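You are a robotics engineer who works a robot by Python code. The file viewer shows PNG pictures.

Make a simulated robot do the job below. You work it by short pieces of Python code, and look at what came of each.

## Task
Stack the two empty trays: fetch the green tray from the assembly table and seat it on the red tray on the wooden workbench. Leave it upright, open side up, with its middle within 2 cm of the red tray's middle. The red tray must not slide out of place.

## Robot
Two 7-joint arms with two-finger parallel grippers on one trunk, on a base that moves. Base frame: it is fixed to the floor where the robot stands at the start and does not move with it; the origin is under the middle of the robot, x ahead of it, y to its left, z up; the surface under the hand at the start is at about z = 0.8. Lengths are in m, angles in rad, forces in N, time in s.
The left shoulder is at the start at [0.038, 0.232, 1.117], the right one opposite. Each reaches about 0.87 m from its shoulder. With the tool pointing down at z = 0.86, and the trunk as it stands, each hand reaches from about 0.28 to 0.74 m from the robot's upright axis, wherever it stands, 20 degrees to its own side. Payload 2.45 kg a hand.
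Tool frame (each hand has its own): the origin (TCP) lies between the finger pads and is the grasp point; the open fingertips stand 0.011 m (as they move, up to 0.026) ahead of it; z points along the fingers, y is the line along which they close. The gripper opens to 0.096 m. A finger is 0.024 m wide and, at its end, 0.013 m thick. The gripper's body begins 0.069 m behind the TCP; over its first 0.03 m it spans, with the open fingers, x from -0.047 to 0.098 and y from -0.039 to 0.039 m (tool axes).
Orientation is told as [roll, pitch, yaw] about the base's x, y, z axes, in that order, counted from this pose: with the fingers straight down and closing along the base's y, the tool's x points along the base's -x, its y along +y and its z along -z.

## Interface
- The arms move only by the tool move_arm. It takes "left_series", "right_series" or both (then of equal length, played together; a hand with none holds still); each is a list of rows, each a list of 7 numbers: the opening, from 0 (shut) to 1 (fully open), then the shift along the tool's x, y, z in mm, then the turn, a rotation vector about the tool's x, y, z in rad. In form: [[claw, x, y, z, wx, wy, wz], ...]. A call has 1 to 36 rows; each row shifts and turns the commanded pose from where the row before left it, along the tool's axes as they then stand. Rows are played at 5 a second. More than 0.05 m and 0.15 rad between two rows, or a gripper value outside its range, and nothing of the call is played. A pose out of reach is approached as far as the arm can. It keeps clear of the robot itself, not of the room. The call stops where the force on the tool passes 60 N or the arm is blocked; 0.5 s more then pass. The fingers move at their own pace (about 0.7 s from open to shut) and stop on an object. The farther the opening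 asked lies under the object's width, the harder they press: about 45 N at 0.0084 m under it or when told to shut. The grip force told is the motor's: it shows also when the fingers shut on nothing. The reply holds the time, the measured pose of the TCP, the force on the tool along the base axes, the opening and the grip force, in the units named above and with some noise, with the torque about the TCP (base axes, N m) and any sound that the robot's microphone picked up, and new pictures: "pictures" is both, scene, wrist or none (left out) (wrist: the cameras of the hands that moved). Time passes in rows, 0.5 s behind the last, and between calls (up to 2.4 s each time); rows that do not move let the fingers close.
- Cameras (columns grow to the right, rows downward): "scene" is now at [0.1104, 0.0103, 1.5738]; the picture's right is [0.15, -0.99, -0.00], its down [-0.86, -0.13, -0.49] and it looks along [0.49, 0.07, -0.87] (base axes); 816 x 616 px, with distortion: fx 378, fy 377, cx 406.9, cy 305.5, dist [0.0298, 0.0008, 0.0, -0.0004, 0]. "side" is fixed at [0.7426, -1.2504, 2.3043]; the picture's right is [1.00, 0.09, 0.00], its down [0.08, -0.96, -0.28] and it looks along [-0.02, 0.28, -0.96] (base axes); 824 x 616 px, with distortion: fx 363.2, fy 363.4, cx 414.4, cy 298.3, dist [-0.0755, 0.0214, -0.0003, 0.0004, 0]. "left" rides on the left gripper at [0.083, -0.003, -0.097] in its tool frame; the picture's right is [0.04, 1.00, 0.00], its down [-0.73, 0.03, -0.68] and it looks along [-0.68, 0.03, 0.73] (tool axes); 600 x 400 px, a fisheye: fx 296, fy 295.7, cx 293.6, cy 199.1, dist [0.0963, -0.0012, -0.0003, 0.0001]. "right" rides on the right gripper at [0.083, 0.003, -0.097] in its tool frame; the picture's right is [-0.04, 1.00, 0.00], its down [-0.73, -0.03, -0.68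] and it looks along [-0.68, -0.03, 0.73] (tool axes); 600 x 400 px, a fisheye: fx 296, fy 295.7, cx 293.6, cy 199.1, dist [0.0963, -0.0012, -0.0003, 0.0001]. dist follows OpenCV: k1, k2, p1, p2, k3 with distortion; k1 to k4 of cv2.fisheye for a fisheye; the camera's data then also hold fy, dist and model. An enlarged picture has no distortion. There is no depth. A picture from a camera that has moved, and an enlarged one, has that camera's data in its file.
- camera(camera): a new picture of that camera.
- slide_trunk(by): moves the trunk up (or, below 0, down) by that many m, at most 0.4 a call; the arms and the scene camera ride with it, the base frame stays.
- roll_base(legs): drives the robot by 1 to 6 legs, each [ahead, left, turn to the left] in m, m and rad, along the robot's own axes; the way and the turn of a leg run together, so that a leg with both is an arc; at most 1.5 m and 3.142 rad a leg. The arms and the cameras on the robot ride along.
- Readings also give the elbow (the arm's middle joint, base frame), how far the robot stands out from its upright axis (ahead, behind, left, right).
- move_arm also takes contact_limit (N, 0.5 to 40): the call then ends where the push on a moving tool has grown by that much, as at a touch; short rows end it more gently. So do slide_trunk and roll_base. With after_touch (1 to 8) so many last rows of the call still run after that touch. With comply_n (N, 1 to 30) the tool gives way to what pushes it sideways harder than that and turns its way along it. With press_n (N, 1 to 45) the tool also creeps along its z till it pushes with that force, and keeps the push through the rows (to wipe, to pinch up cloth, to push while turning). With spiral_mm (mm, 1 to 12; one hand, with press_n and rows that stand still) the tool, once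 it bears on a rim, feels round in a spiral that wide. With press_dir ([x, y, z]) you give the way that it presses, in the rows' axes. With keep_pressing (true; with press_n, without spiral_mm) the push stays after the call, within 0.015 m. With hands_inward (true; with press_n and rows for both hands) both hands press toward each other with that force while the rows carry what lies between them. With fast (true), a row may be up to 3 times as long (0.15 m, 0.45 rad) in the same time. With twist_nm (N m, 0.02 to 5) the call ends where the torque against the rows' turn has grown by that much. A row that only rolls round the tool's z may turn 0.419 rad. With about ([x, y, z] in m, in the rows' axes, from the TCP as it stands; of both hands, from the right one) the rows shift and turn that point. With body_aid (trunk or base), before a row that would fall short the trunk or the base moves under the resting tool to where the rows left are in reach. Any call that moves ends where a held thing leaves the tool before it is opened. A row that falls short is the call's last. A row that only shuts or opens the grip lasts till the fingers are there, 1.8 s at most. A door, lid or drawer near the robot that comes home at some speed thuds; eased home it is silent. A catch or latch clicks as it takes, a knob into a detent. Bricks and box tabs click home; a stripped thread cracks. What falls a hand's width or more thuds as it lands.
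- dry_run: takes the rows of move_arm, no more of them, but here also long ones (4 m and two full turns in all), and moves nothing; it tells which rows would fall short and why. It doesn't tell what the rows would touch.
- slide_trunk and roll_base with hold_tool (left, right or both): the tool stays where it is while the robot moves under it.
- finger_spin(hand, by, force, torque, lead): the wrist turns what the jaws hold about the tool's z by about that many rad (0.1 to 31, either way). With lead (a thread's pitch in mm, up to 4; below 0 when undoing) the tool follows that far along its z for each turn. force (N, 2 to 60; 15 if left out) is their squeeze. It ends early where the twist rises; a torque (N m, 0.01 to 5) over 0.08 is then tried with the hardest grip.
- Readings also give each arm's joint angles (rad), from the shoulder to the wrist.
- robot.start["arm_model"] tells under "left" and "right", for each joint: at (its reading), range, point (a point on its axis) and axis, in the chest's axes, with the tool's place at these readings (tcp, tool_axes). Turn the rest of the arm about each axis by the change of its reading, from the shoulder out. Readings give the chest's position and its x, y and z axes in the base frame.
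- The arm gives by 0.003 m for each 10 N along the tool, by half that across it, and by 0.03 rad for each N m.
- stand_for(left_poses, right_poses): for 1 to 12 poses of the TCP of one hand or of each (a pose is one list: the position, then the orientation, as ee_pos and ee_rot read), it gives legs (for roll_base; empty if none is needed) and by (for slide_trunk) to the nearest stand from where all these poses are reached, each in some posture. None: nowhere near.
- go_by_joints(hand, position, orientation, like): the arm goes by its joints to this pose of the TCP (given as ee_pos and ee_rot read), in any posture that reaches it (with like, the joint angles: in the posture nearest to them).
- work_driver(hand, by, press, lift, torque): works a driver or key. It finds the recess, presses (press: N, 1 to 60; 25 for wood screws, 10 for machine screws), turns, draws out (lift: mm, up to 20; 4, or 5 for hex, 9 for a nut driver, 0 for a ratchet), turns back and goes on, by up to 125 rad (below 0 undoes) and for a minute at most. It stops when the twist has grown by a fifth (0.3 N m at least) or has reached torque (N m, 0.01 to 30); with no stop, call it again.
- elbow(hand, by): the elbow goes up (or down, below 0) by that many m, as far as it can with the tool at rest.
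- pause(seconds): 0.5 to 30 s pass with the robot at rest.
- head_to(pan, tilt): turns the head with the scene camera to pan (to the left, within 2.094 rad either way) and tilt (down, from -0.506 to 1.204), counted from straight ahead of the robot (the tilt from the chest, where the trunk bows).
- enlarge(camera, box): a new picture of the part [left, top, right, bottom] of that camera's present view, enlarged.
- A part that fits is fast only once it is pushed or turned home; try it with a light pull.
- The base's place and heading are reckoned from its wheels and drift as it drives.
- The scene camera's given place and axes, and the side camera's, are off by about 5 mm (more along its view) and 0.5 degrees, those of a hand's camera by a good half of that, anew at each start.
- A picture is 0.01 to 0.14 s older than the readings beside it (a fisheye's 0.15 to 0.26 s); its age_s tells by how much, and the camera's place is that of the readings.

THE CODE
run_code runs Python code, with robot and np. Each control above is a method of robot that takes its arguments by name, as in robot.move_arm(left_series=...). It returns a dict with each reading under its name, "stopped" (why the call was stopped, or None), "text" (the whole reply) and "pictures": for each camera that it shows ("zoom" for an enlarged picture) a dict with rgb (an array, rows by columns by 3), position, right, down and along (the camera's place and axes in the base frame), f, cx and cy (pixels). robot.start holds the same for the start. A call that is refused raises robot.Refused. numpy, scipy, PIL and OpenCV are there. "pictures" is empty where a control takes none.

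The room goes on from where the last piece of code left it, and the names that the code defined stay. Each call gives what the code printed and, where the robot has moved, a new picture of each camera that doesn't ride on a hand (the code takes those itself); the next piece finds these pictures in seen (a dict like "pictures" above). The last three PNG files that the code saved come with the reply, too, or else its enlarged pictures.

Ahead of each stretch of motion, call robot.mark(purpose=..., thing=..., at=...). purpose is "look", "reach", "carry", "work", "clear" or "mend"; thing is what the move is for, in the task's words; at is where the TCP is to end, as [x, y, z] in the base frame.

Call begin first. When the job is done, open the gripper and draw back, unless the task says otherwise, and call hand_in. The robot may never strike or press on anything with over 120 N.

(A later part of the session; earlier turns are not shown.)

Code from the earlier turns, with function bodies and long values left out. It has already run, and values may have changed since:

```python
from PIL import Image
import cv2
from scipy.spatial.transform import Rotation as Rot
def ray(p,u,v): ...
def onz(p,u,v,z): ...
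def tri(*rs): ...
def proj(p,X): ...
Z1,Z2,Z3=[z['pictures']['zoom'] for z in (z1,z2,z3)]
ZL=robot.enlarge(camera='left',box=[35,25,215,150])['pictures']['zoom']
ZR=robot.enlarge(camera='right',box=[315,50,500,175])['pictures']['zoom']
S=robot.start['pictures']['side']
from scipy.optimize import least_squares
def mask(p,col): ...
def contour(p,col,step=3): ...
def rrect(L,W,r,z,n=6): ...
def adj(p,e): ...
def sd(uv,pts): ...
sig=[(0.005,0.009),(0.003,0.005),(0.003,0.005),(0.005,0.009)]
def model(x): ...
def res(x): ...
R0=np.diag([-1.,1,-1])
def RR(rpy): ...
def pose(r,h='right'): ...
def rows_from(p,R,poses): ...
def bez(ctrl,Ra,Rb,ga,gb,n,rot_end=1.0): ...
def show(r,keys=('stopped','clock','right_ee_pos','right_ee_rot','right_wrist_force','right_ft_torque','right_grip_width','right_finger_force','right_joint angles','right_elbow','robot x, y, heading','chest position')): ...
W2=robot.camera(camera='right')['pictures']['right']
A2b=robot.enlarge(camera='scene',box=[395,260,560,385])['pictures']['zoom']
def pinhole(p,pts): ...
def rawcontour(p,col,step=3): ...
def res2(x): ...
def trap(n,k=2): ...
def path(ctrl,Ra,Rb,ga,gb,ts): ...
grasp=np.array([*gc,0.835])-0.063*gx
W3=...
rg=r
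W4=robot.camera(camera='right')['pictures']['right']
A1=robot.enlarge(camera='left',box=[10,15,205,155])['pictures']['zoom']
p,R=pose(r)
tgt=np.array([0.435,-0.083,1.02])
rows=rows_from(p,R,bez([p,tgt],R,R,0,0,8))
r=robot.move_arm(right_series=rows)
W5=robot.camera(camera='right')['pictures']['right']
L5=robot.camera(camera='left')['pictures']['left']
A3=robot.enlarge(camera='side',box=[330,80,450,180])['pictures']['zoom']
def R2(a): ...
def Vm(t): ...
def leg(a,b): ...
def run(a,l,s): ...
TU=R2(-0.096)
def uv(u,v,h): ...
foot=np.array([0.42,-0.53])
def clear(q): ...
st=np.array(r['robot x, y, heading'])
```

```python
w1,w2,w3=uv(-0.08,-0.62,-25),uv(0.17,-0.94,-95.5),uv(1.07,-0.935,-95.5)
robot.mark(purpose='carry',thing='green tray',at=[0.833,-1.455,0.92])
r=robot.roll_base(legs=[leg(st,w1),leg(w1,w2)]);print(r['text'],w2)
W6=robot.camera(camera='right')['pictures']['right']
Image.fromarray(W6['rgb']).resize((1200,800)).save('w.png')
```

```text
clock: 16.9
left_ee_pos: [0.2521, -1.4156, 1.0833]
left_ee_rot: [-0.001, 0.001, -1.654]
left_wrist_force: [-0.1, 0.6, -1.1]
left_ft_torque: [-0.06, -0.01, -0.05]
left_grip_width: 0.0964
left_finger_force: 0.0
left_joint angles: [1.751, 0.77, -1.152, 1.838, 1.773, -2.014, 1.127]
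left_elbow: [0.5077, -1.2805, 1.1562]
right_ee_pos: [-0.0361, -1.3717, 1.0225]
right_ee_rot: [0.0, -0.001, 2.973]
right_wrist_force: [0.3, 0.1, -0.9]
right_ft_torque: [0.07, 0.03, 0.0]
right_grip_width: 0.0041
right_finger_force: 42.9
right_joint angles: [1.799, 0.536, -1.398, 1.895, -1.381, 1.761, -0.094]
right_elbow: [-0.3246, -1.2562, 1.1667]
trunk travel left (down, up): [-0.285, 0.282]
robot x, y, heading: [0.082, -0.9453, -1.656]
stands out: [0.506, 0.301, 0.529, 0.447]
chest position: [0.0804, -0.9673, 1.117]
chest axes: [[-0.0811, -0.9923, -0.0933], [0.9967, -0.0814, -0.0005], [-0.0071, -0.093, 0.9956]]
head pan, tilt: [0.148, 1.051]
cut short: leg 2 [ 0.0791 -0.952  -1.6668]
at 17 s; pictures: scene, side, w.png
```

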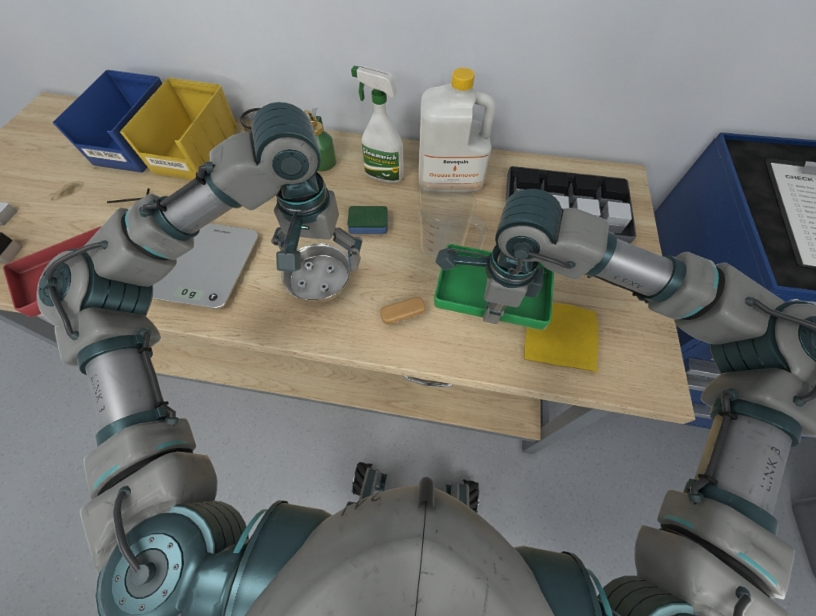

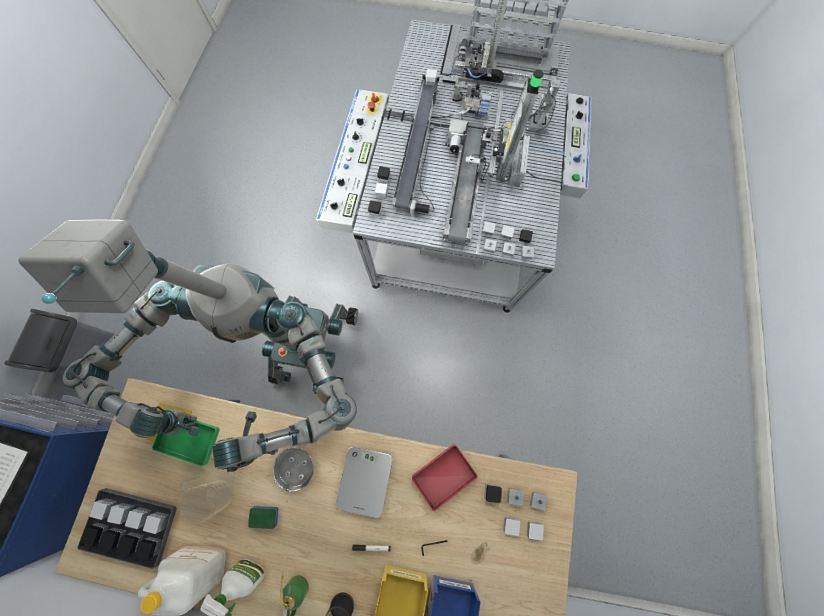

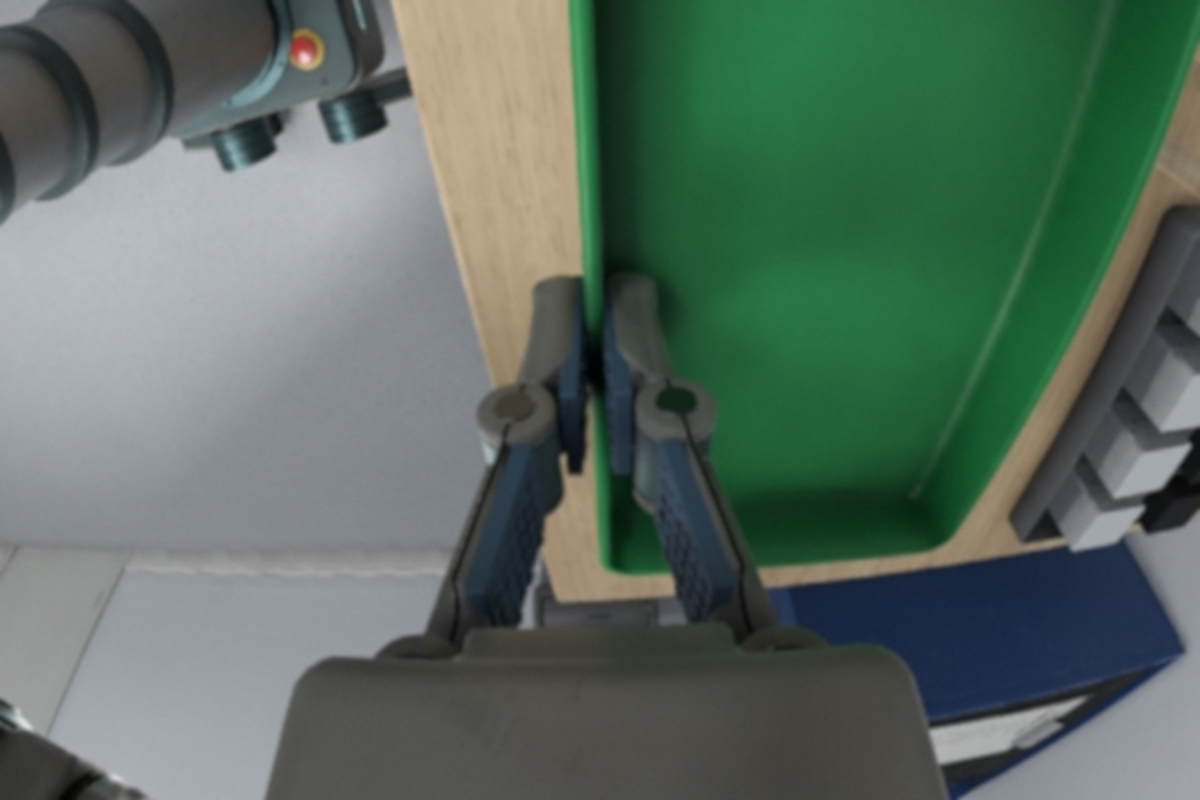

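```python
print(r['stopped'],r.get('cut short'))
Sc=seen['scene'];Sd=seen['side'];q=np.array(r['robot x, y, heading'])
def rob(X,q): return R2(-q[2])@(np.array(X)[:2]-q[:2])
a,b=onz(Sc,694,418,0.855),onz(Sc,165,328,0.855)
print('bench edge',a,b,rob(a,q),rob(b,q))
print('rear wheel',TU.T@onz(Sd,353,309,0.05)[:2],'foot',TU.T@onz(Sd,376,288,0)[:2])
print('tray by side',onz(Sd,219,428,1.015),onz(Sd,205,466,1.015))
p,R=pose(r);print('by odo',p+R@[0.1,0,0.005],p+R@[0.1,0.128,0.005])
im=np.hstack([S['rgb'][390:560,120:330],Sd['rgb'][390:560,120:330]]);Image.fromarray(im).resize((1260,510),Image.LANCZOS).save('c.png')
z=robot.enlarge(camera='side',box=[240,250,420,400])['pictures']['zoom'];Image.fromarray(z['rgb']).save('s.png')
```

```text
None leg 2
bench edge [-0.4317 -1.2586  0.855 ] [ 0.6104 -1.3736  0.855 ] [ 0.3559 -0.4852] [0.3818 0.5629]
rear wheel [ 0.3633 -0.665 ] foot [ 0.4705 -0.4845]
tray by side [ 0.08   -1.3954  1.015 ] [ 0.0576 -1.5216  1.015 ]
by odo [ 0.0625 -1.3885  1.0174] [ 0.041  -1.5147  1.0174]
at 17 s; pictures: c.png, s.png
```

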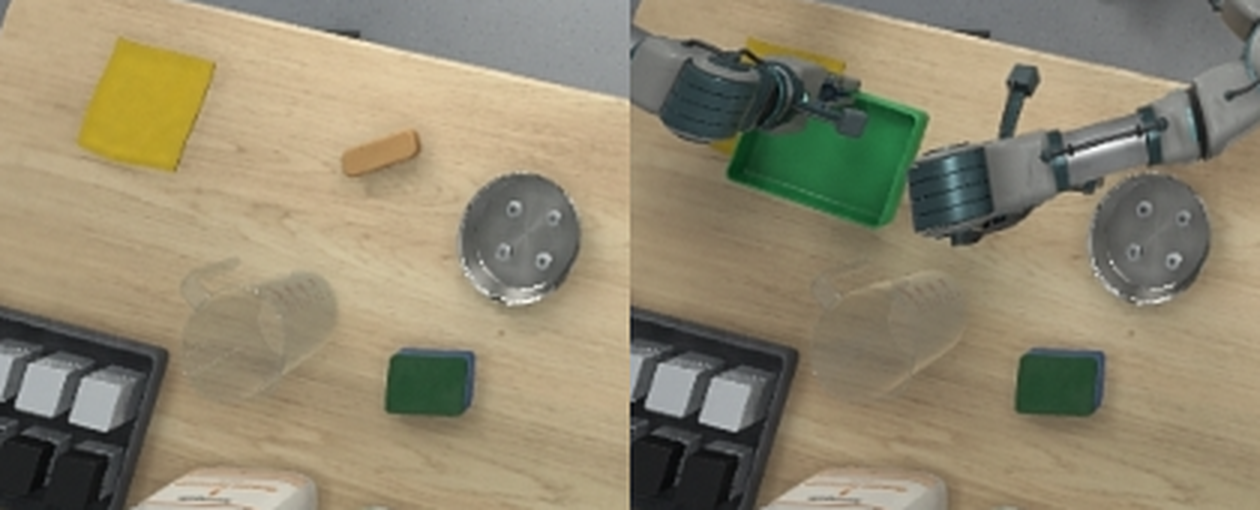

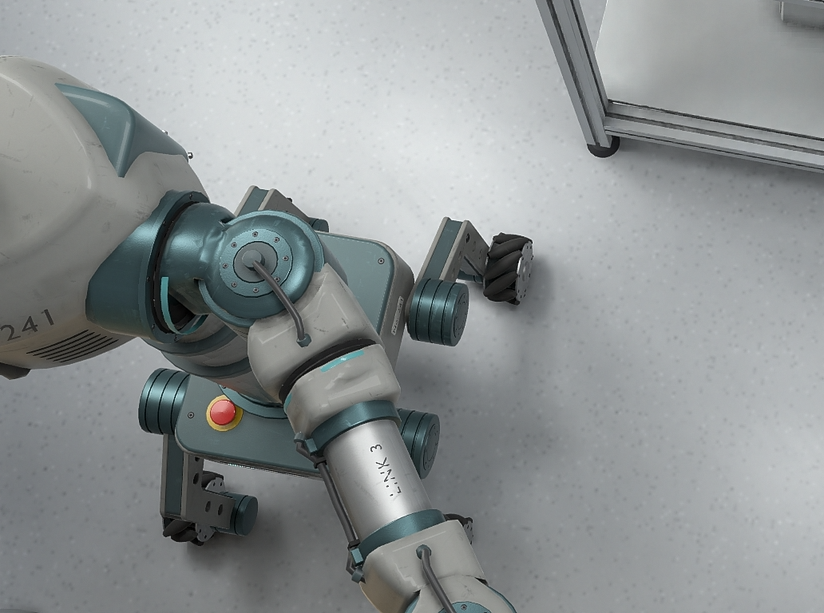

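```python
robot.mark(purpose='carry',thing='green tray',at=[0.82,-1.45,0.92])
r=robot.roll_base(legs=[[0.012,0.885,0.0]]);print(r['text'])
W7=robot.camera(camera='right')['pictures']['right']
Image.fromarray(W7['rgb']).resize((1200,800)).save('w.png')
L7=robot.camera(camera='left')['pictures']['left'];Image.fromarray(L7['rgb']).resize((1200,800)).save('l.png')
```

```text
clock: 21.6
left_ee_pos: [1.0983, -1.5009, 1.0846]
left_ee_rot: [0.002, 0.0, -1.643]
left_wrist_force: [-0.4, -0.3, 0.4]
left_ft_torque: [0.0, -0.01, -0.05]
left_grip_width: 0.0964
left_finger_force: 0.0
left_joint angles: [1.752, 0.763, -1.154, 1.834, 1.773, -2.014, 1.131]
left_elbow: [1.348, -1.3669, 1.1515]
right_ee_pos: [0.81, -1.4591, 1.0197]
right_ee_rot: [-0.002, 0.002, 2.981]
right_wrist_force: [-0.8, -0.3, -0.7]
right_ft_torque: [0.08, 0.0, 0.02]
right_grip_width: 0.0041
right_finger_force: 42.7
right_joint angles: [1.798, 0.541, -1.396, 1.895, -1.381, 1.759, -0.099]
right_elbow: [0.5139, -1.3467, 1.1663]
trunk travel left (down, up): [-0.285, 0.282]
robot x, y, heading: [0.9259, -1.0321, -1.644]
stands out: [0.507, 0.303, 0.528, 0.449]
chest position: [0.9231, -1.0544, 1.1172]
chest axes: [[-0.0715, -0.993, -0.0937], [0.9974, -0.0718, -0.0007], [-0.0061, -0.0935, 0.9956]]
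head pan, tilt: [0.148, 1.051]
at 22 s; pictures: scene, side, w.png, l.png
```

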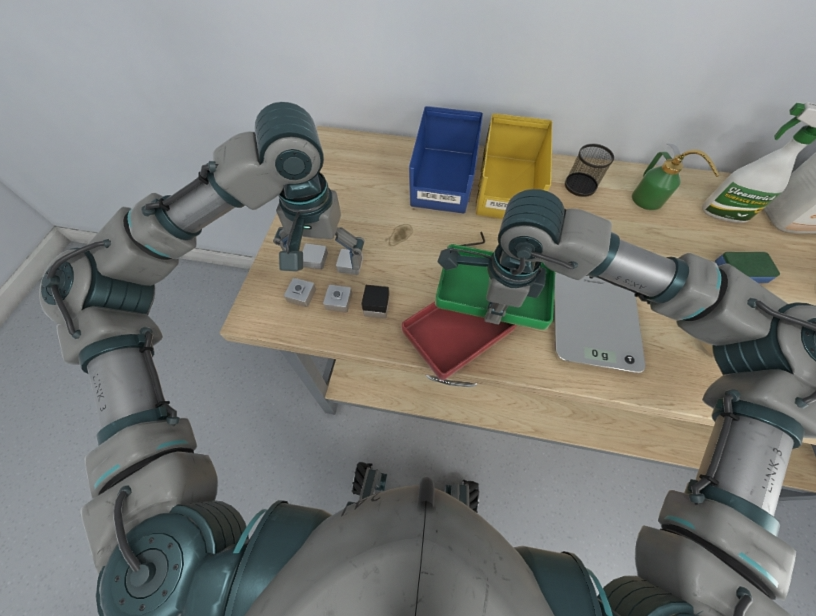

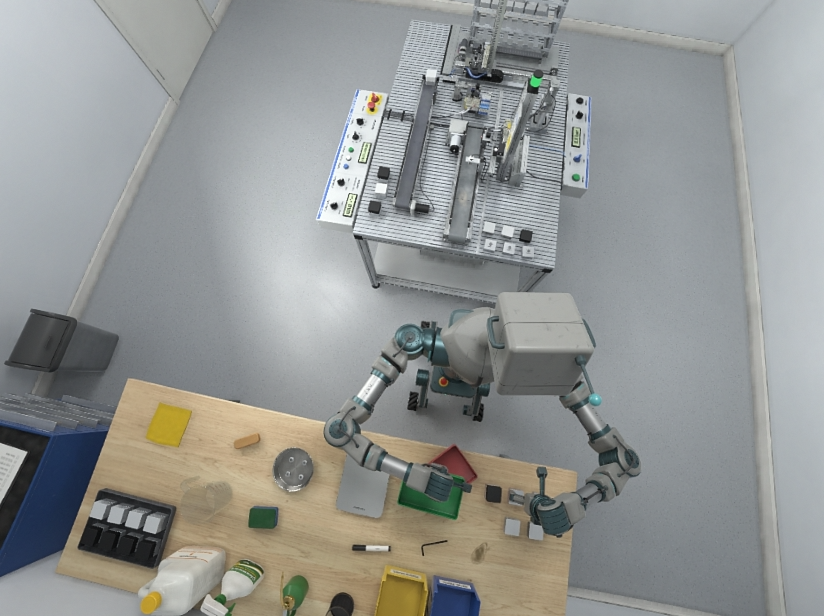

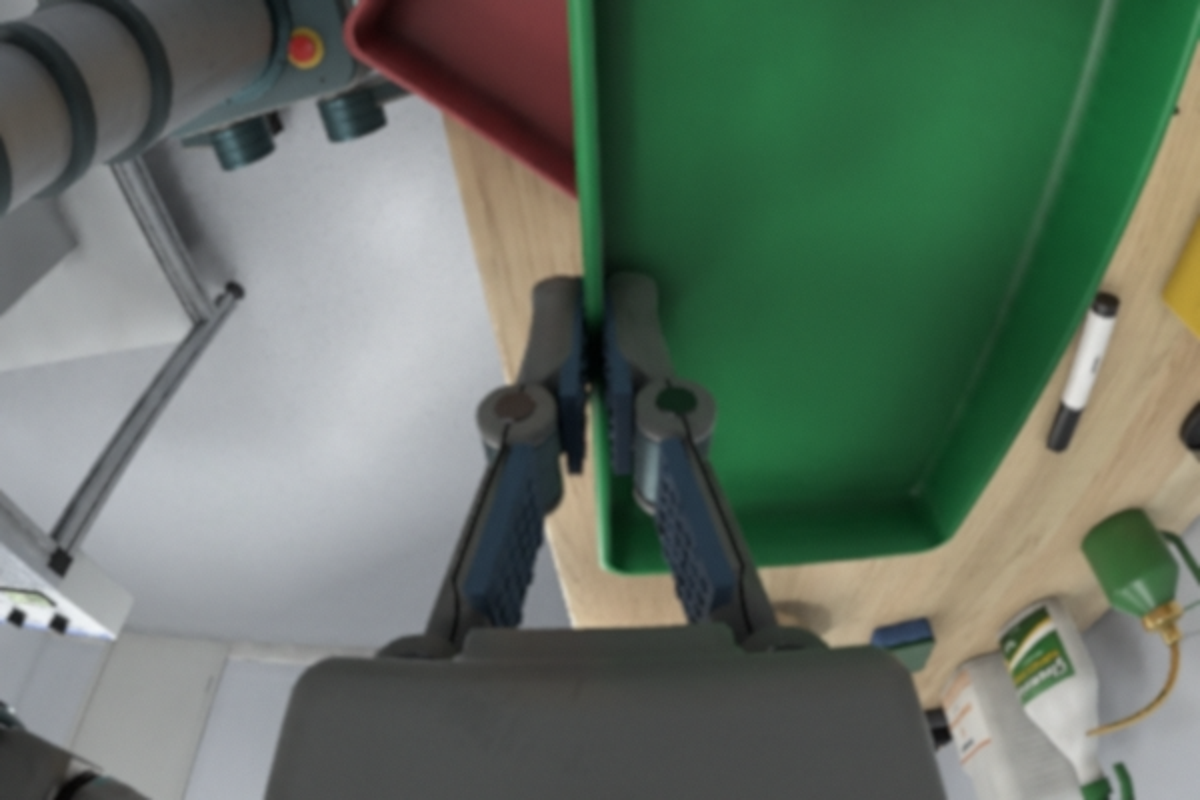

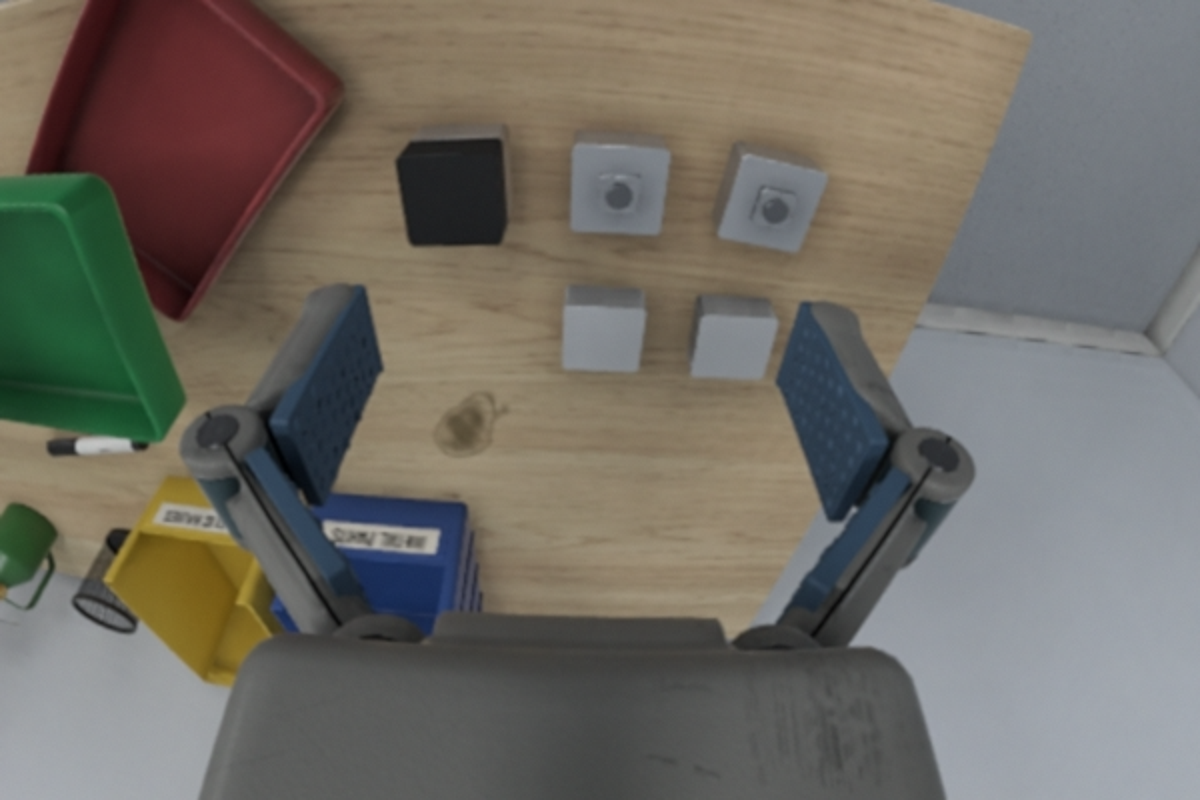

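```python
rb=r
def zoom(c,b): return robot.enlarge(camera=c,box=b)['pictures']['zoom']
V=[('scene',zoom('scene',[390,235,570,385])),('left',zoom('left',[0,0,190,230])),('right',zoom('right',[160,0,310,120])),('right',W7),('side',zoom('side',[385,435,495,530]))]
def sheet(ims,name):
    ims=[cv2.copyMakeBorder(np.ascontiguousarray(i),0,616-i.shape[0],0,824-i.shape[1],0) for i in ims]
    if len(ims)%2: ims.append(ims[0]*0)
    Image.fromarray(np.vstack([np.hstack(ims[i:i+2]) for i in range(0,len(ims),2)])).save(name)
sheet([V[i][1]['rgb'] for i in (0,1,2,4)],'v.png')
for k,v in V: print(k,v['position'],v['along'],v['f'])
```

```text
scene [ 0.9277 -1.1418  1.5728] [ 0.0375 -0.4909 -0.8704] 1540.0
left [ 1.1013 -1.4178  1.1827] [-0.0229 -0.6776 -0.7351] 504.9
right [ 0.8913 -1.4766  1.1187] [-0.6646  0.1362 -0.7347] 1001.4
right [ 0.8913 -1.4766  1.1187] [-0.6646  0.1362 -0.7347] 296.0
side [ 0.7426 -1.2504  2.3043] [-0.0246  0.2807 -0.9595] 2203.4
at 22 s; pictures: v.png
```

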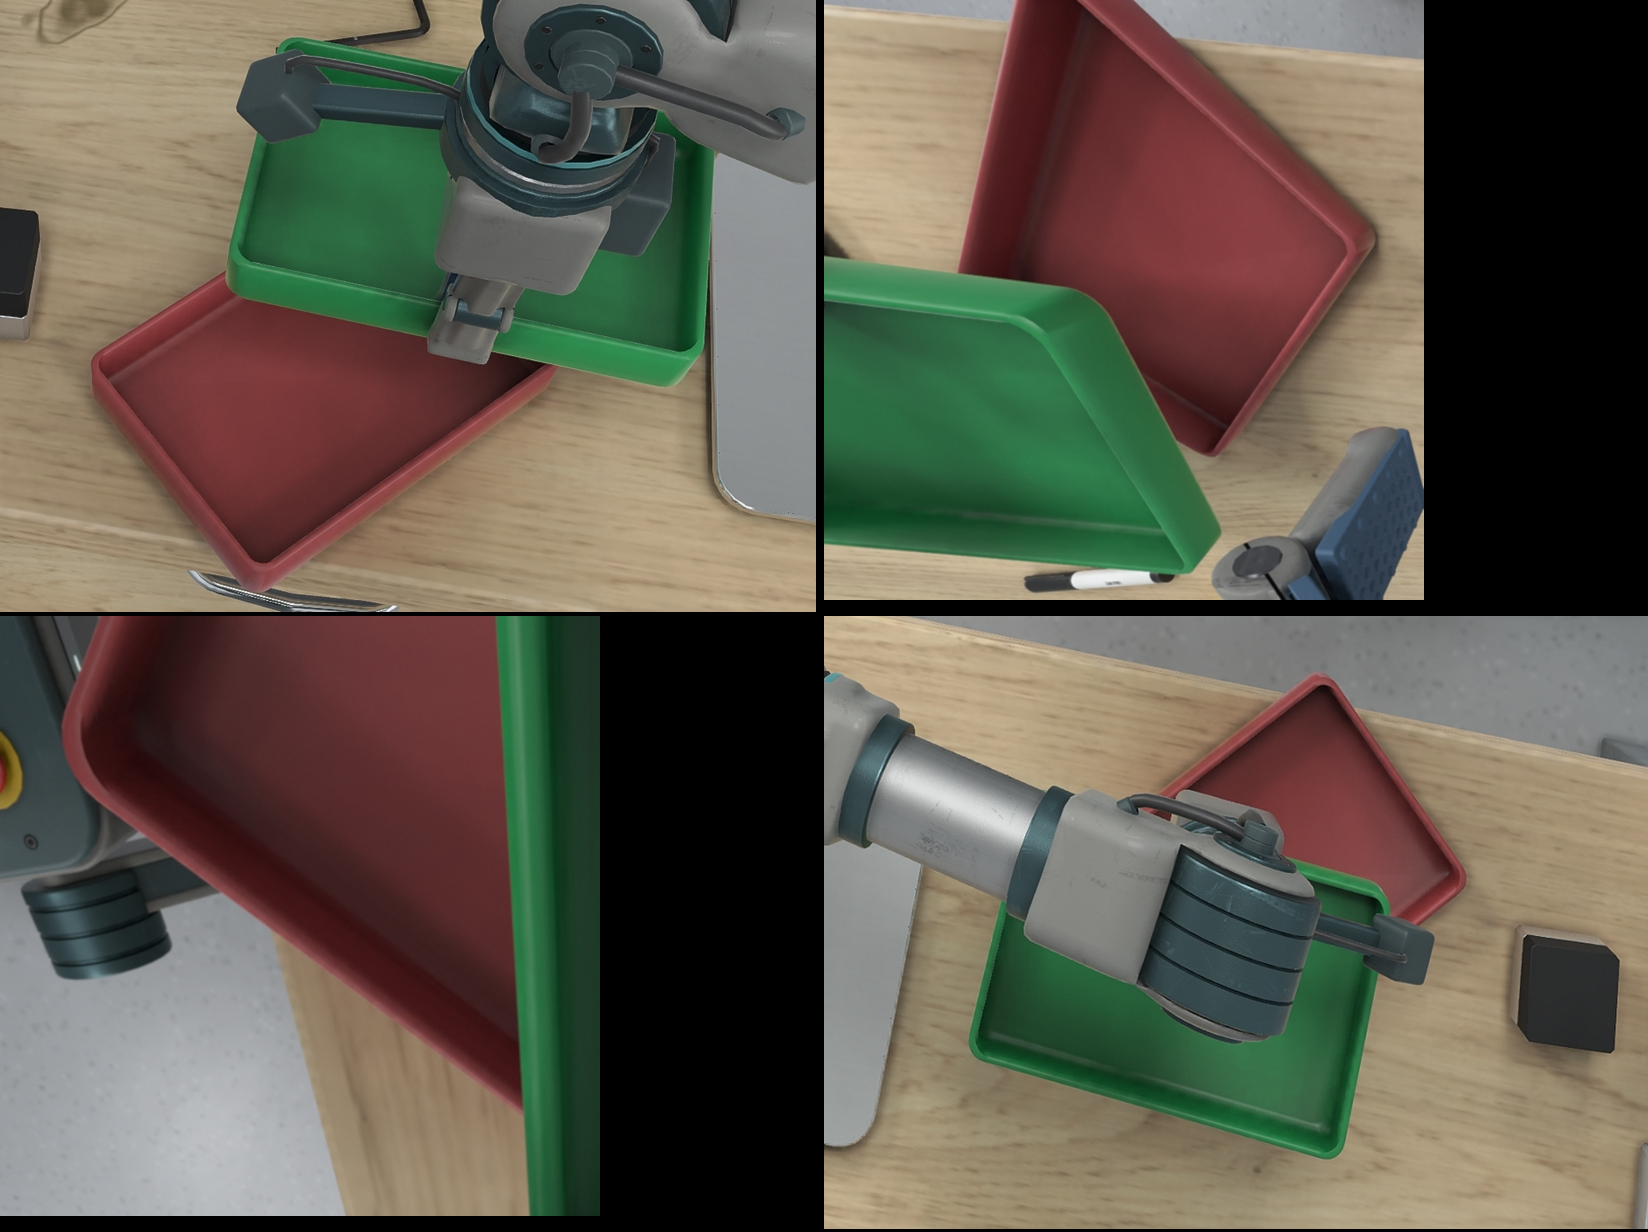

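```python
def tray(d):
    L,W,r_,h,t,rf=d;rings=[]
    for a in (0,0.5,1.0,1.571):
        i=0.0018*(1-np.cos(a));rings.append(rrect(L-2*i,W-2*i,r_-i,-0.0018+0.0018*np.sin(a)))
    for a in (0,0.5,1.0,1.571):
        i=t+rf*(1-np.cos(a));rings.append(rrect(L-2*i,W-2*i,max(r_-i,0.001),-h+rf-rf*np.sin(a)))
    return np.vstack(rings)
def edge_pts(p,col,step=3,anybg=False):
    m=mask(p,col);H,W=m.shape
    hsv=cv2.cvtColor(np.ascontiguousarray(p['rgb']),cv2.COLOR_RGB2HSV).astype(int)
    wood=((hsv[...,0]>10)&(hsv[...,0]<26)&(hsv[...,1]>45)).astype(np.uint8)
    wood=cv2.morphologyEx(wood,cv2.MORPH_OPEN,np.ones((4,4)))
    bg=wood|(mask(p,'r') if col=='g' else 0)
    ok=cv2.dilate(bg.astype(np.uint8),np.ones((9,9)))>0
    if anybg: ok[:]=True
    if col=='r': ok&=~(cv2.dilate(mask(p,'g'),np.ones((9,9)))>0)
    cs=[c[::step,0] for c in cv2.findContours(m,cv2.RETR_EXTERNAL,cv2.CHAIN_APPROX_NONE)[0] if cv2.contourArea(c)>400]
    if not cs: return None
    c=np.array([q for q in np.vstack(cs) if 2<q[0]<W-3 and 2<q[1]<H-3 and ok[q[1],q[0]]],float)
    if len(c)<5: return None
    q,u=pinhole(p,c);k=sd(u,u)>-3
    return q,u[k],c[k]
def adjc(p,e):
    A=np.stack([p['right'],p['down'],p['along']],1)
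    return adj(p,np.r_[A@e[:3],A@e[3:]])
cams=['scene','left','right','side']
def Rz(a): return Rot.from_euler('z',a).as_matrix()
# observations: (camera, picture, points, which, tool pose, at bench)
OBS=[]
def add(cam,p,col,which,tp=None,bench=False,anybg=False,step=4):
    e=edge_pts(p,col,step,anybg)
    if e: OBS.append((cam,p,e,which,tp,bench))
for c,v in zip(cams,(Z1,ZL,ZR,Z3)): add(c,v,'g','g0',anybg=True,step=6)
add('right',W2,'g','g1',anybg=True);add('scene',A2b,'g','g1',anybg=True,step=6)
W7m=dict(W7);W7m['rgb']=W7['rgb'].copy();W7m['rgb'][245:,490:]=128;W7m['rgb'][300:]=128;W7m['rgb'][:60,:168]=128
V[3]=('right',W7m)
for i,(c,v) in enumerate(V):
    if i!=2: add(c,v,'g','gh',pose(rb),True)
    add(c,v,'r','r',None,True)
add('side',Z2,'r','r',None,True,anybg=True,step=6)
# x: gd6 rd6 g0(4) g1(3) gh6 red4 cam24 drift3
X0=np.r_[0.2,0.13,0.01,0.03,0.0,0.004, 0.2,0.14,0.01,0.03,0.0,0.004, 0.516,-0.028,0.83,-0.097, 0.5065,-0.0886,-0.087, 0,0.063,0.006,0,0,0, 0.88,-1.505,0.885,-0.86, np.zeros(27)]
TG=np.array([[0,1.,0],[1,0,0],[0,0,-1]])
def place(x,which,tp):
    if which=='g0': return tray(x[:6])@Rz(x[15]).T+x[12:15]
    if which=='g1': return tray(x[:6])@Rz(x[18]).T+[x[16],x[17],x[14]]
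    if which=='r': return tray(x[6:12])@Rz(x[28]).T+x[25:28]
    M=tray(x[:6])@(Rot.from_rotvec(x[22:25]).as_matrix()@TG).T+x[19:22]
    return M@tp[1].T+tp[0]
def camof(x,c,q,bench):
    i=cams.index(c);q=adjc(q,x[29+6*i:35+6*i])
    if bench and c=='side': q=adj(q,np.r_[x[53],x[54],0,0,0,x[55]])
    return q
def RES(x):
    o=[];cache={}
    for c,p,(q,u,_),w,tp,b in OBS:
        key=(w,id(tp))
        if key not in cache: cache[key]=place(x,w,tp)
        q=camof(x,c,q,b);Xc=cache[key]-q['position'];zc=Xc@q['along']
        pu=np.stack([Xc@q['right']/zc*q['f']+q['cx'],Xc@q['down']/zc*q['f']+q['cy']],1)
        o.append((sd(pu,u)+0.5)/4)
    for i in range(4): o+=[x[29+6*i:32+6*i]/sig[i][0],x[32+6*i:35+6*i]/sig[i][1]]
    o+=[x[53:56]/0.05,(x[19:22]-X0[19:22])/[0.005,0.001,0.004],x[22:25]/0.01,(x[[2,4,5]]-x[[8,10,11]])/0.001,[(x[5]-0.004)/0.002]]
    return np.concatenate(o)
s3=least_squares(RES,X0,loss='soft_l1',f_scale=0.5,x_scale=0.01,max_nfev=60)
def report(s):
    x=s.x;e=np.sqrt(np.diag(np.linalg.inv(s.jac.T@s.jac)))
    for n,a,b in [('gdim',0,6),('rdim',6,12),('g0',12,16),('g1',16,19),('in hand',19,25),('red',25,29),('drift',53,56)]: print(n,x[a:b],'+-',e[a:b])
    print(x[29:53].reshape(4,6),np.std(s.fun)*4,s.nfev)
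    k=0
    for c,p,(q,u,_),w,tp,b in OBS:
        f=s.fun[k:k+len(u)]*4;k+=len(u);print(c,w,len(u),round(f.mean(),2),round(f.std(),2))
report(s3)
```

```text
gdim [0.1994 0.1312 0.0109 0.0297 0.0014 0.0039] +- [0.0007 0.0006 0.0005 0.0015 0.0004 0.0019]
rdim [0.1996 0.1405 0.0105 0.0372 0.0024 0.004 ] +- [0.0009 0.001  0.001  0.0027 0.0007 0.0021]
g0 [ 0.5166 -0.0274  0.8321 -0.0996] +- [0.0005 0.0008 0.0027 0.0052]
g1 [ 0.5068 -0.0874 -0.088 ] +- [0.0004 0.0007 0.0053]
in hand [0.0011 0.0656 0.006  0.0161 0.0003 0.0022] +- [0.0009 0.0006 0.0026 0.0061 0.0038 0.0052]
red [ 0.8514 -1.4975  0.8963 -0.8651] +- [0.0008 0.0006 0.0028 0.0054]
drift [-0.0264 -0.0049 -0.0049] +- [0.0075 0.0049 0.0061]
[[-0.0072  0.0062 -0.0018  0.0139  0.0042 -0.0034]
 [-0.0007  0.0032  0.0012  0.0014 -0.0031 -0.0037]
 [-0.0009 -0.0007 -0.0035 -0.0017 -0.0012  0.0082]
 [ 0.0003  0.0003  0.0113 -0.0021  0.0018 -0.0076]] 9.466341640972212 27
scene g0 241 0.09 0.45
left g0 211 -0.12 0.89
right g0 198 0.16 0.54
side g0 104 14.06 44.9
right g1 183 0.21 0.99
scene g1 196 -0.06 0.83
scene gh 190 -0.05 0.51
scene r 166 -0.28 1.2
left gh 200 -0.02 0.73
left r 182 -0.01 0.85
right r 61 -0.02 0.34
right gh 132 -0.18 0.68
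right r 15 -0.08 0.26
side gh 205 -0.21 0.76
side r 88 0.15 0.63
side r 173 0.09 0.56
at 22 s; pictures: none, as the robot has not moved
```

```python
c,p,(q,u,cc),w,tp,b=OBS[3];Z3m=dict(Z3);Z3m['rgb']=Z3['rgb'].copy();Z3m['rgb'][:,:240]=128
OBS[3]=(c,Z3m,edge_pts(Z3m,'g',6,True),w,tp,b)
W3m=dict(W3);W3m['rgb']=W3['rgb'].copy();W3m['rgb'][:,:270]=128;W3m['rgb'][255:]=128
add('right',W3m,'g','g1',anybg=True)
RES0=RES;pg,Rgm=pose(rg)
def RES(x):
    c=pg+Rgm@x[19:22]
    return np.r_[RES0(x),(c-[x[16]-0.0008,x[17],x[14]])/[0.001,0.001,0.001],(x[22:24]-[-0.003,0])/0.004]
s3=least_squares(RES,s3.x,loss='soft_l1',f_scale=0.5,x_scale=0.01,max_nfev=60);report(s3)
def target(x,dz):
    Rt=Rz(x[28])@(Rot.from_rotvec(x[22:25]).as_matrix()@TG).T
    return x[25:28]+[0,0,x[3]+dz]-Rt@x[19:22],Rt
tp_,tR=target(s3.x,0);print(tp_,Rot.from_matrix(tR@R0).as_euler('xyz'))
print(np.abs(mask(W4,'g').astype(int)-mask(W5,'g'))[:280,350:].sum(),mask(W4,'g')[:280,350:].sum(),mask(W5,'g')[:280,350:].sum())
```

```text
gdim [0.2001 0.1309 0.0107 0.0303 0.0013 0.0038] +- [0.0006 0.0006 0.0005 0.0015 0.0004 0.0019]
rdim [0.2004 0.1411 0.0106 0.0363 0.0023 0.004 ] +- [0.0008 0.0009 0.0009 0.0026 0.0007 0.0022]
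g0 [ 0.5166 -0.0266  0.831  -0.1003] +- [0.0005 0.0005 0.0028 0.005 ]
g1 [ 0.5067 -0.087  -0.0896] +- [0.0003 0.0004 0.0051]
in hand [0.0023 0.0654 0.0058 0.0156 0.0008 0.0025] +- [0.0008 0.0004 0.0028 0.0061 0.0029 0.0052]
red [ 0.8525 -1.4973  0.8953 -0.8667] +- [0.0007 0.0005 0.003  0.0054]
drift [-0.0187  0.0048 -0.0018] +- [0.0064 0.0051 0.0054]
[[-0.0113  0.0042 -0.0031  0.011   0.0077 -0.0029]
 [ 0.002   0.0034  0.0017  0.0032 -0.0054 -0.0046]
 [-0.0011 -0.0008 -0.0034  0.0004 -0.0008  0.0104]
 [-0.0006  0.0084  0.0034 -0.0005 -0.0009 -0.0009]] 1.1303187259723015 6
scene g0 241 0.21 0.46
left g0 211 0.05 0.99
right g0 198 0.14 0.69
side g0 133 -0.26 0.68
right g1 183 0.67 1.05
scene g1 196 0.07 0.85
scene gh 190 -0.17 0.5
scene r 166 -0.37 1.16
left gh 200 -0.14 0.72
left r 182 0.03 0.79
right r 61 0.03 0.33
right gh 132 -0.18 0.69
right r 15 -0.07 0.26
side gh 205 -0.07 0.56
side r 88 0.18 0.61
side r 173 0.1 0.53
right g1 150 -0.76 2.33
[ 0.8082 -1.4489  0.9303] [ 0.0156 -0.0008 -2.435 ]
706 54817 54165
at 22 s; pictures: none, as the robot has not moved
```

```python
p,R=pose(rb);hov,tR=target(s3.x,0.012)
rows=rows_from(p,R,path([p,hov+[0,0,0.05],hov],R,tR,0,0,trap(9)))
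d=robot.dry_run(right_series=rows+[[0,0,0,20,0,0,0]])['text'];print(d)
if 'every row' in d:
    robot.mark(purpose='carry',thing='green tray',at=list(map(float,tp_)))
    r=robot.move_arm(right_series=rows);show(r);print(hov)
    rc=robot.camera(camera='right');W8=rc['pictures']['right'];print(rc['text'])
    V2=[('scene',zoom('scene',[390,260,550,385])),('left',zoom('left',[0,0,190,200])),('right',W8),('side',zoom('side',[395,430,505,520]))]
    sheet([v['rgb'] for _,v in V2],'v.png')
```

```text
every row is in reach
stopped None
clock 23.8
right_ee_pos [0.8078, -1.4492, 0.9438]
right_ee_rot [0.015, 0.0, -2.439]
right_wrist_force [-0.3, 0.1, -1.4]
right_ft_torque [0.06, 0.03, 0.02]
right_grip_width 0.0041
right_finger_force 42.7
right_joint angles [1.639, 0.581, -1.436, 2.0, -1.552, 1.677, -0.927]
right_elbow [0.5074, -1.3418, 1.1127]
robot x, y, heading [0.9261, -1.0321, -1.644]
chest position [0.9233, -1.0544, 1.1172]
[ 0.8082 -1.4489  0.9423]
taken
at 24 s; pictures: scene, side, v.png
```

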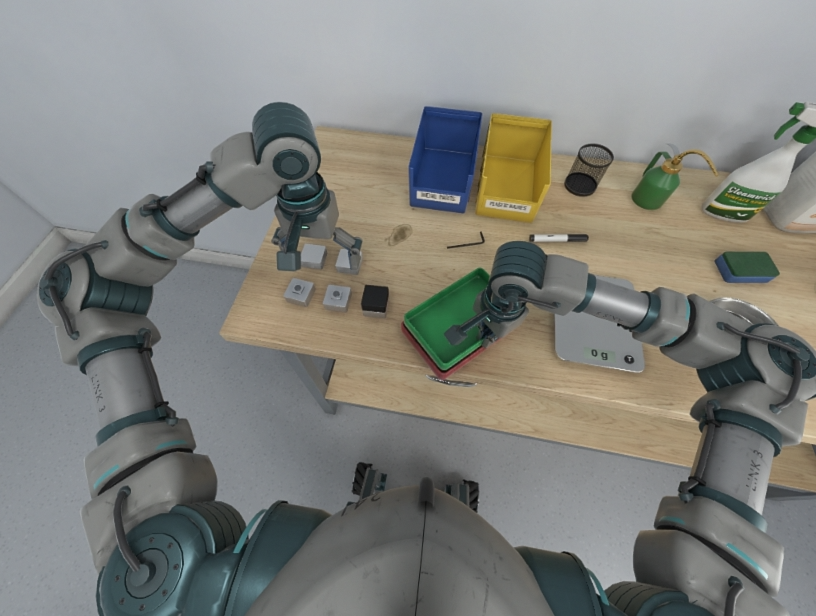

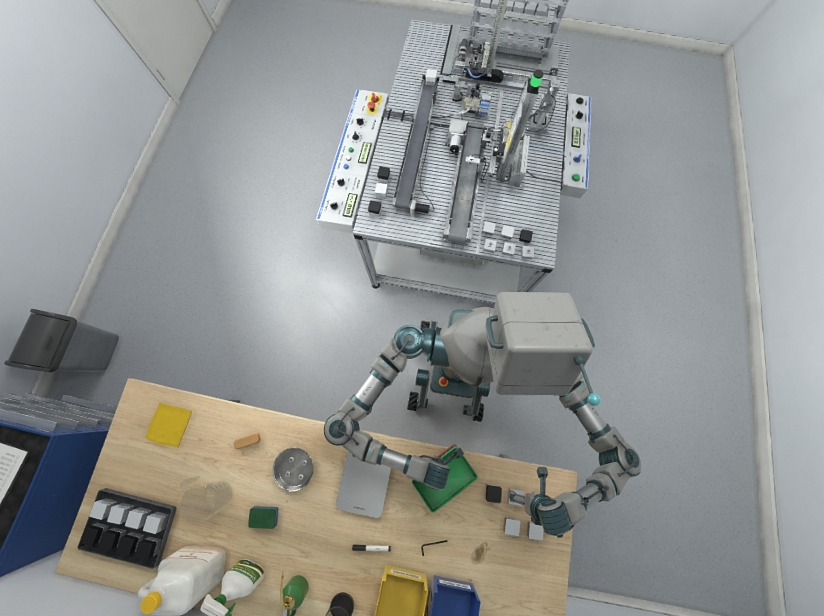

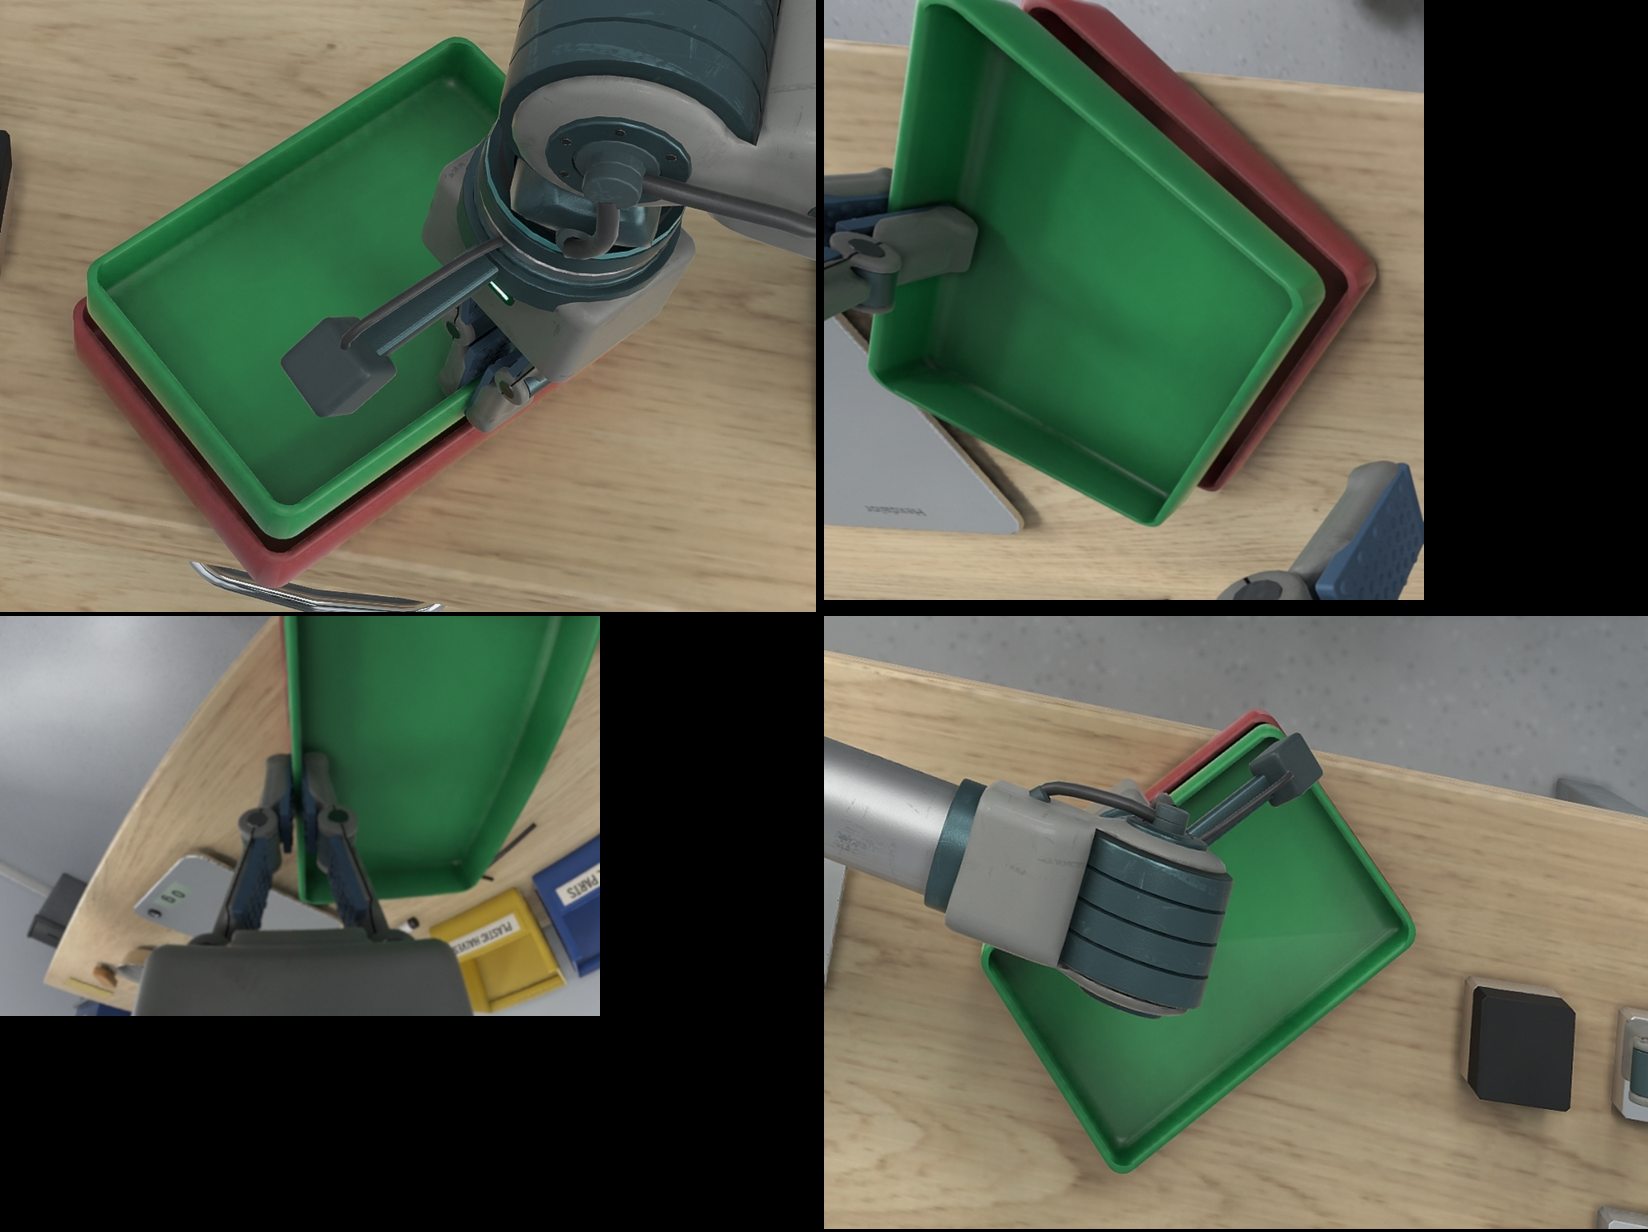

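```python
rh=r
def relfit(Vs,g_init,extra=()):
    x3=s3.x;obs=[]
    for c,v in Vs:
        if c=='right' and 'dist' in v: continue
        for col in 'gr':
            if c=='side' and col=='r': continue
            e=edge_pts(v,col,3)
            if e: obs.append((c,col,camof(x3,c,e[0],True),e[1]))
    for c,v,a in [('side',Z2,True),('scene',V[0][1],False),*extra]:
        e=edge_pts(v,'r',4,a);obs.append((c,'r',camof(x3,c,e[0],True),e[1]))
    y0=np.r_[g_init,x3[25:29],x3[:12],np.zeros(24)]
    def f(y):
        M={'g':tray(y[10:16])@(Rz(y[5])@Rot.from_rotvec([y[3],y[4],0]).as_matrix()).T+y[:3],'r':tray(y[16:22])@Rz(y[9]).T+y[6:9]};o=[]
        for c,col,q,u in obs:
            i=cams.index(c);o.append((sd(proj(adjc(q,y[22+6*i:28+6*i]),M[col]),u)+0.5)/4)
        return np.concatenate(o+[(y[10:22]-y0[10:22])/0.001,y[22:]/0.004,(y[6:10]-y0[6:10])/0.003,y[3:5]/0.02])
    s=least_squares(f,y0,loss='soft_l1',f_scale=0.5,x_scale=0.01,max_nfev=50);y=s.x
    Cv=np.linalg.inv(s.jac.T@s.jac);J=np.zeros((3,len(y)));J[:,:3]=Rz(y[9]).T;J[:,6:9]=-Rz(y[9]).T
    rel=Rz(y[9]).T@(y[:3]-y[6:9])
    print('green-red (across, along, up) mm',rel*1000,'+-',np.sqrt(np.diag(J@Cv@J.T))*1000,'yaw',y[5]-y[9],'tilt',y[3:5],'rms',np.std(s.fun)*4)
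    print('green',y[:6],'red',y[6:10],'dims',y[10:22]);return y,rel
y,rel=relfit(V2,np.r_[s3.x[25:28]+[0,0,0.044],0,0,s3.x[28]])
im=V2[3][1]['rgb'].copy()
cv2.drawContours(im,[max(cv2.findContours(mask(Z2,'r'),cv2.RETR_EXTERNAL,cv2.CHAIN_APPROX_NONE)[0],key=cv2.contourArea)],-1,(255,255,0),1)
Image.fromarray(im).save('o.png')
```

```text
green-red (across, along, up) mm [-2.6943 -1.3811 46.6952] +- [0.3906 0.314  1.4699] yaw -0.005469224490303515 tilt [-0.0094  0.0002] rms 1.2504437809948936
green [ 0.8502 -1.4962  0.9396 -0.0094  0.0002 -0.873 ] red [ 0.853  -1.4974  0.8929 -0.8676] dims [0.1998 0.1305 0.0101 0.0293 0.0012 0.0041 0.2005 0.142  0.0102 0.0363 0.0029 0.0041]
at 24 s; pictures: o.png
```

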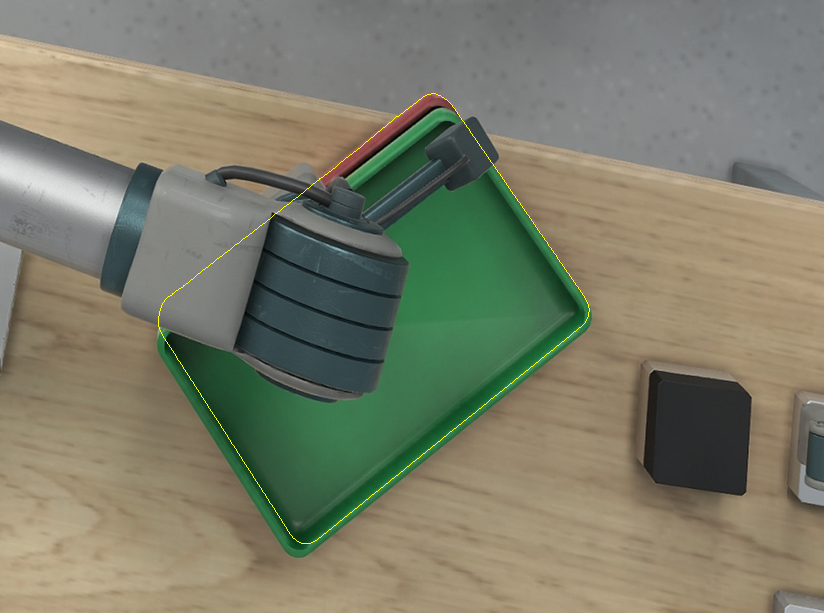

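```python
robot.mark(purpose='carry',thing='green tray',at=[0.810,-1.450,0.927])
r=robot.move_arm(right_series=[[0,0.8,1.2,7,0,0,-0.003],[0,0.6,0.8,6,0,0,-0.002]]);show(r)
def shots(): return [('scene',zoom('scene',[390,260,550,385])),('left',zoom('left',[0,0,190,200])),('right',robot.camera(camera='right')['pictures']['right']),('side',zoom('side',[395,430,505,520]))]
V3=shots();sheet([v['rgb'] for _,v in V3],'v.png')
y,rel=relfit(V3,y[:6]-[0,0,0.013,0,0,0])
```

```text
stopped None
clock 24.6
right_ee_pos [0.8108, -1.4526, 0.931]
right_ee_rot [0.011, -0.001, -2.428]
right_wrist_force [-0.7, 0.2, -0.8]
right_ft_torque [0.1, 0.08, 0.02]
right_grip_width 0.0041
right_finger_force 42.6
right_joint angles [1.618, 0.569, -1.452, 1.991, -1.576, 1.663, -0.935]
right_elbow [0.5107, -1.3423, 1.1067]
robot x, y, heading [0.9261, -1.0321, -1.644]
chest position [0.9232, -1.0543, 1.1172]
green-red (across, along, up) mm [ 0.6661  0.9512 34.5598] +- [0.389  0.3038 1.7653] yaw 0.003446939708194985 tilt [-0.0009  0.0054] rms 0.9096392163585759
green [ 0.8542 -1.4971  0.9277 -0.0009  0.0054 -0.8641] red [ 0.853  -1.4972  0.8931 -0.8675] dims [0.1998 0.13   0.0099 0.0294 0.001  0.0041 0.2005 0.142  0.0104 0.0365 0.0029 0.0041]
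at 25 s; pictures: scene, side, v.png
```

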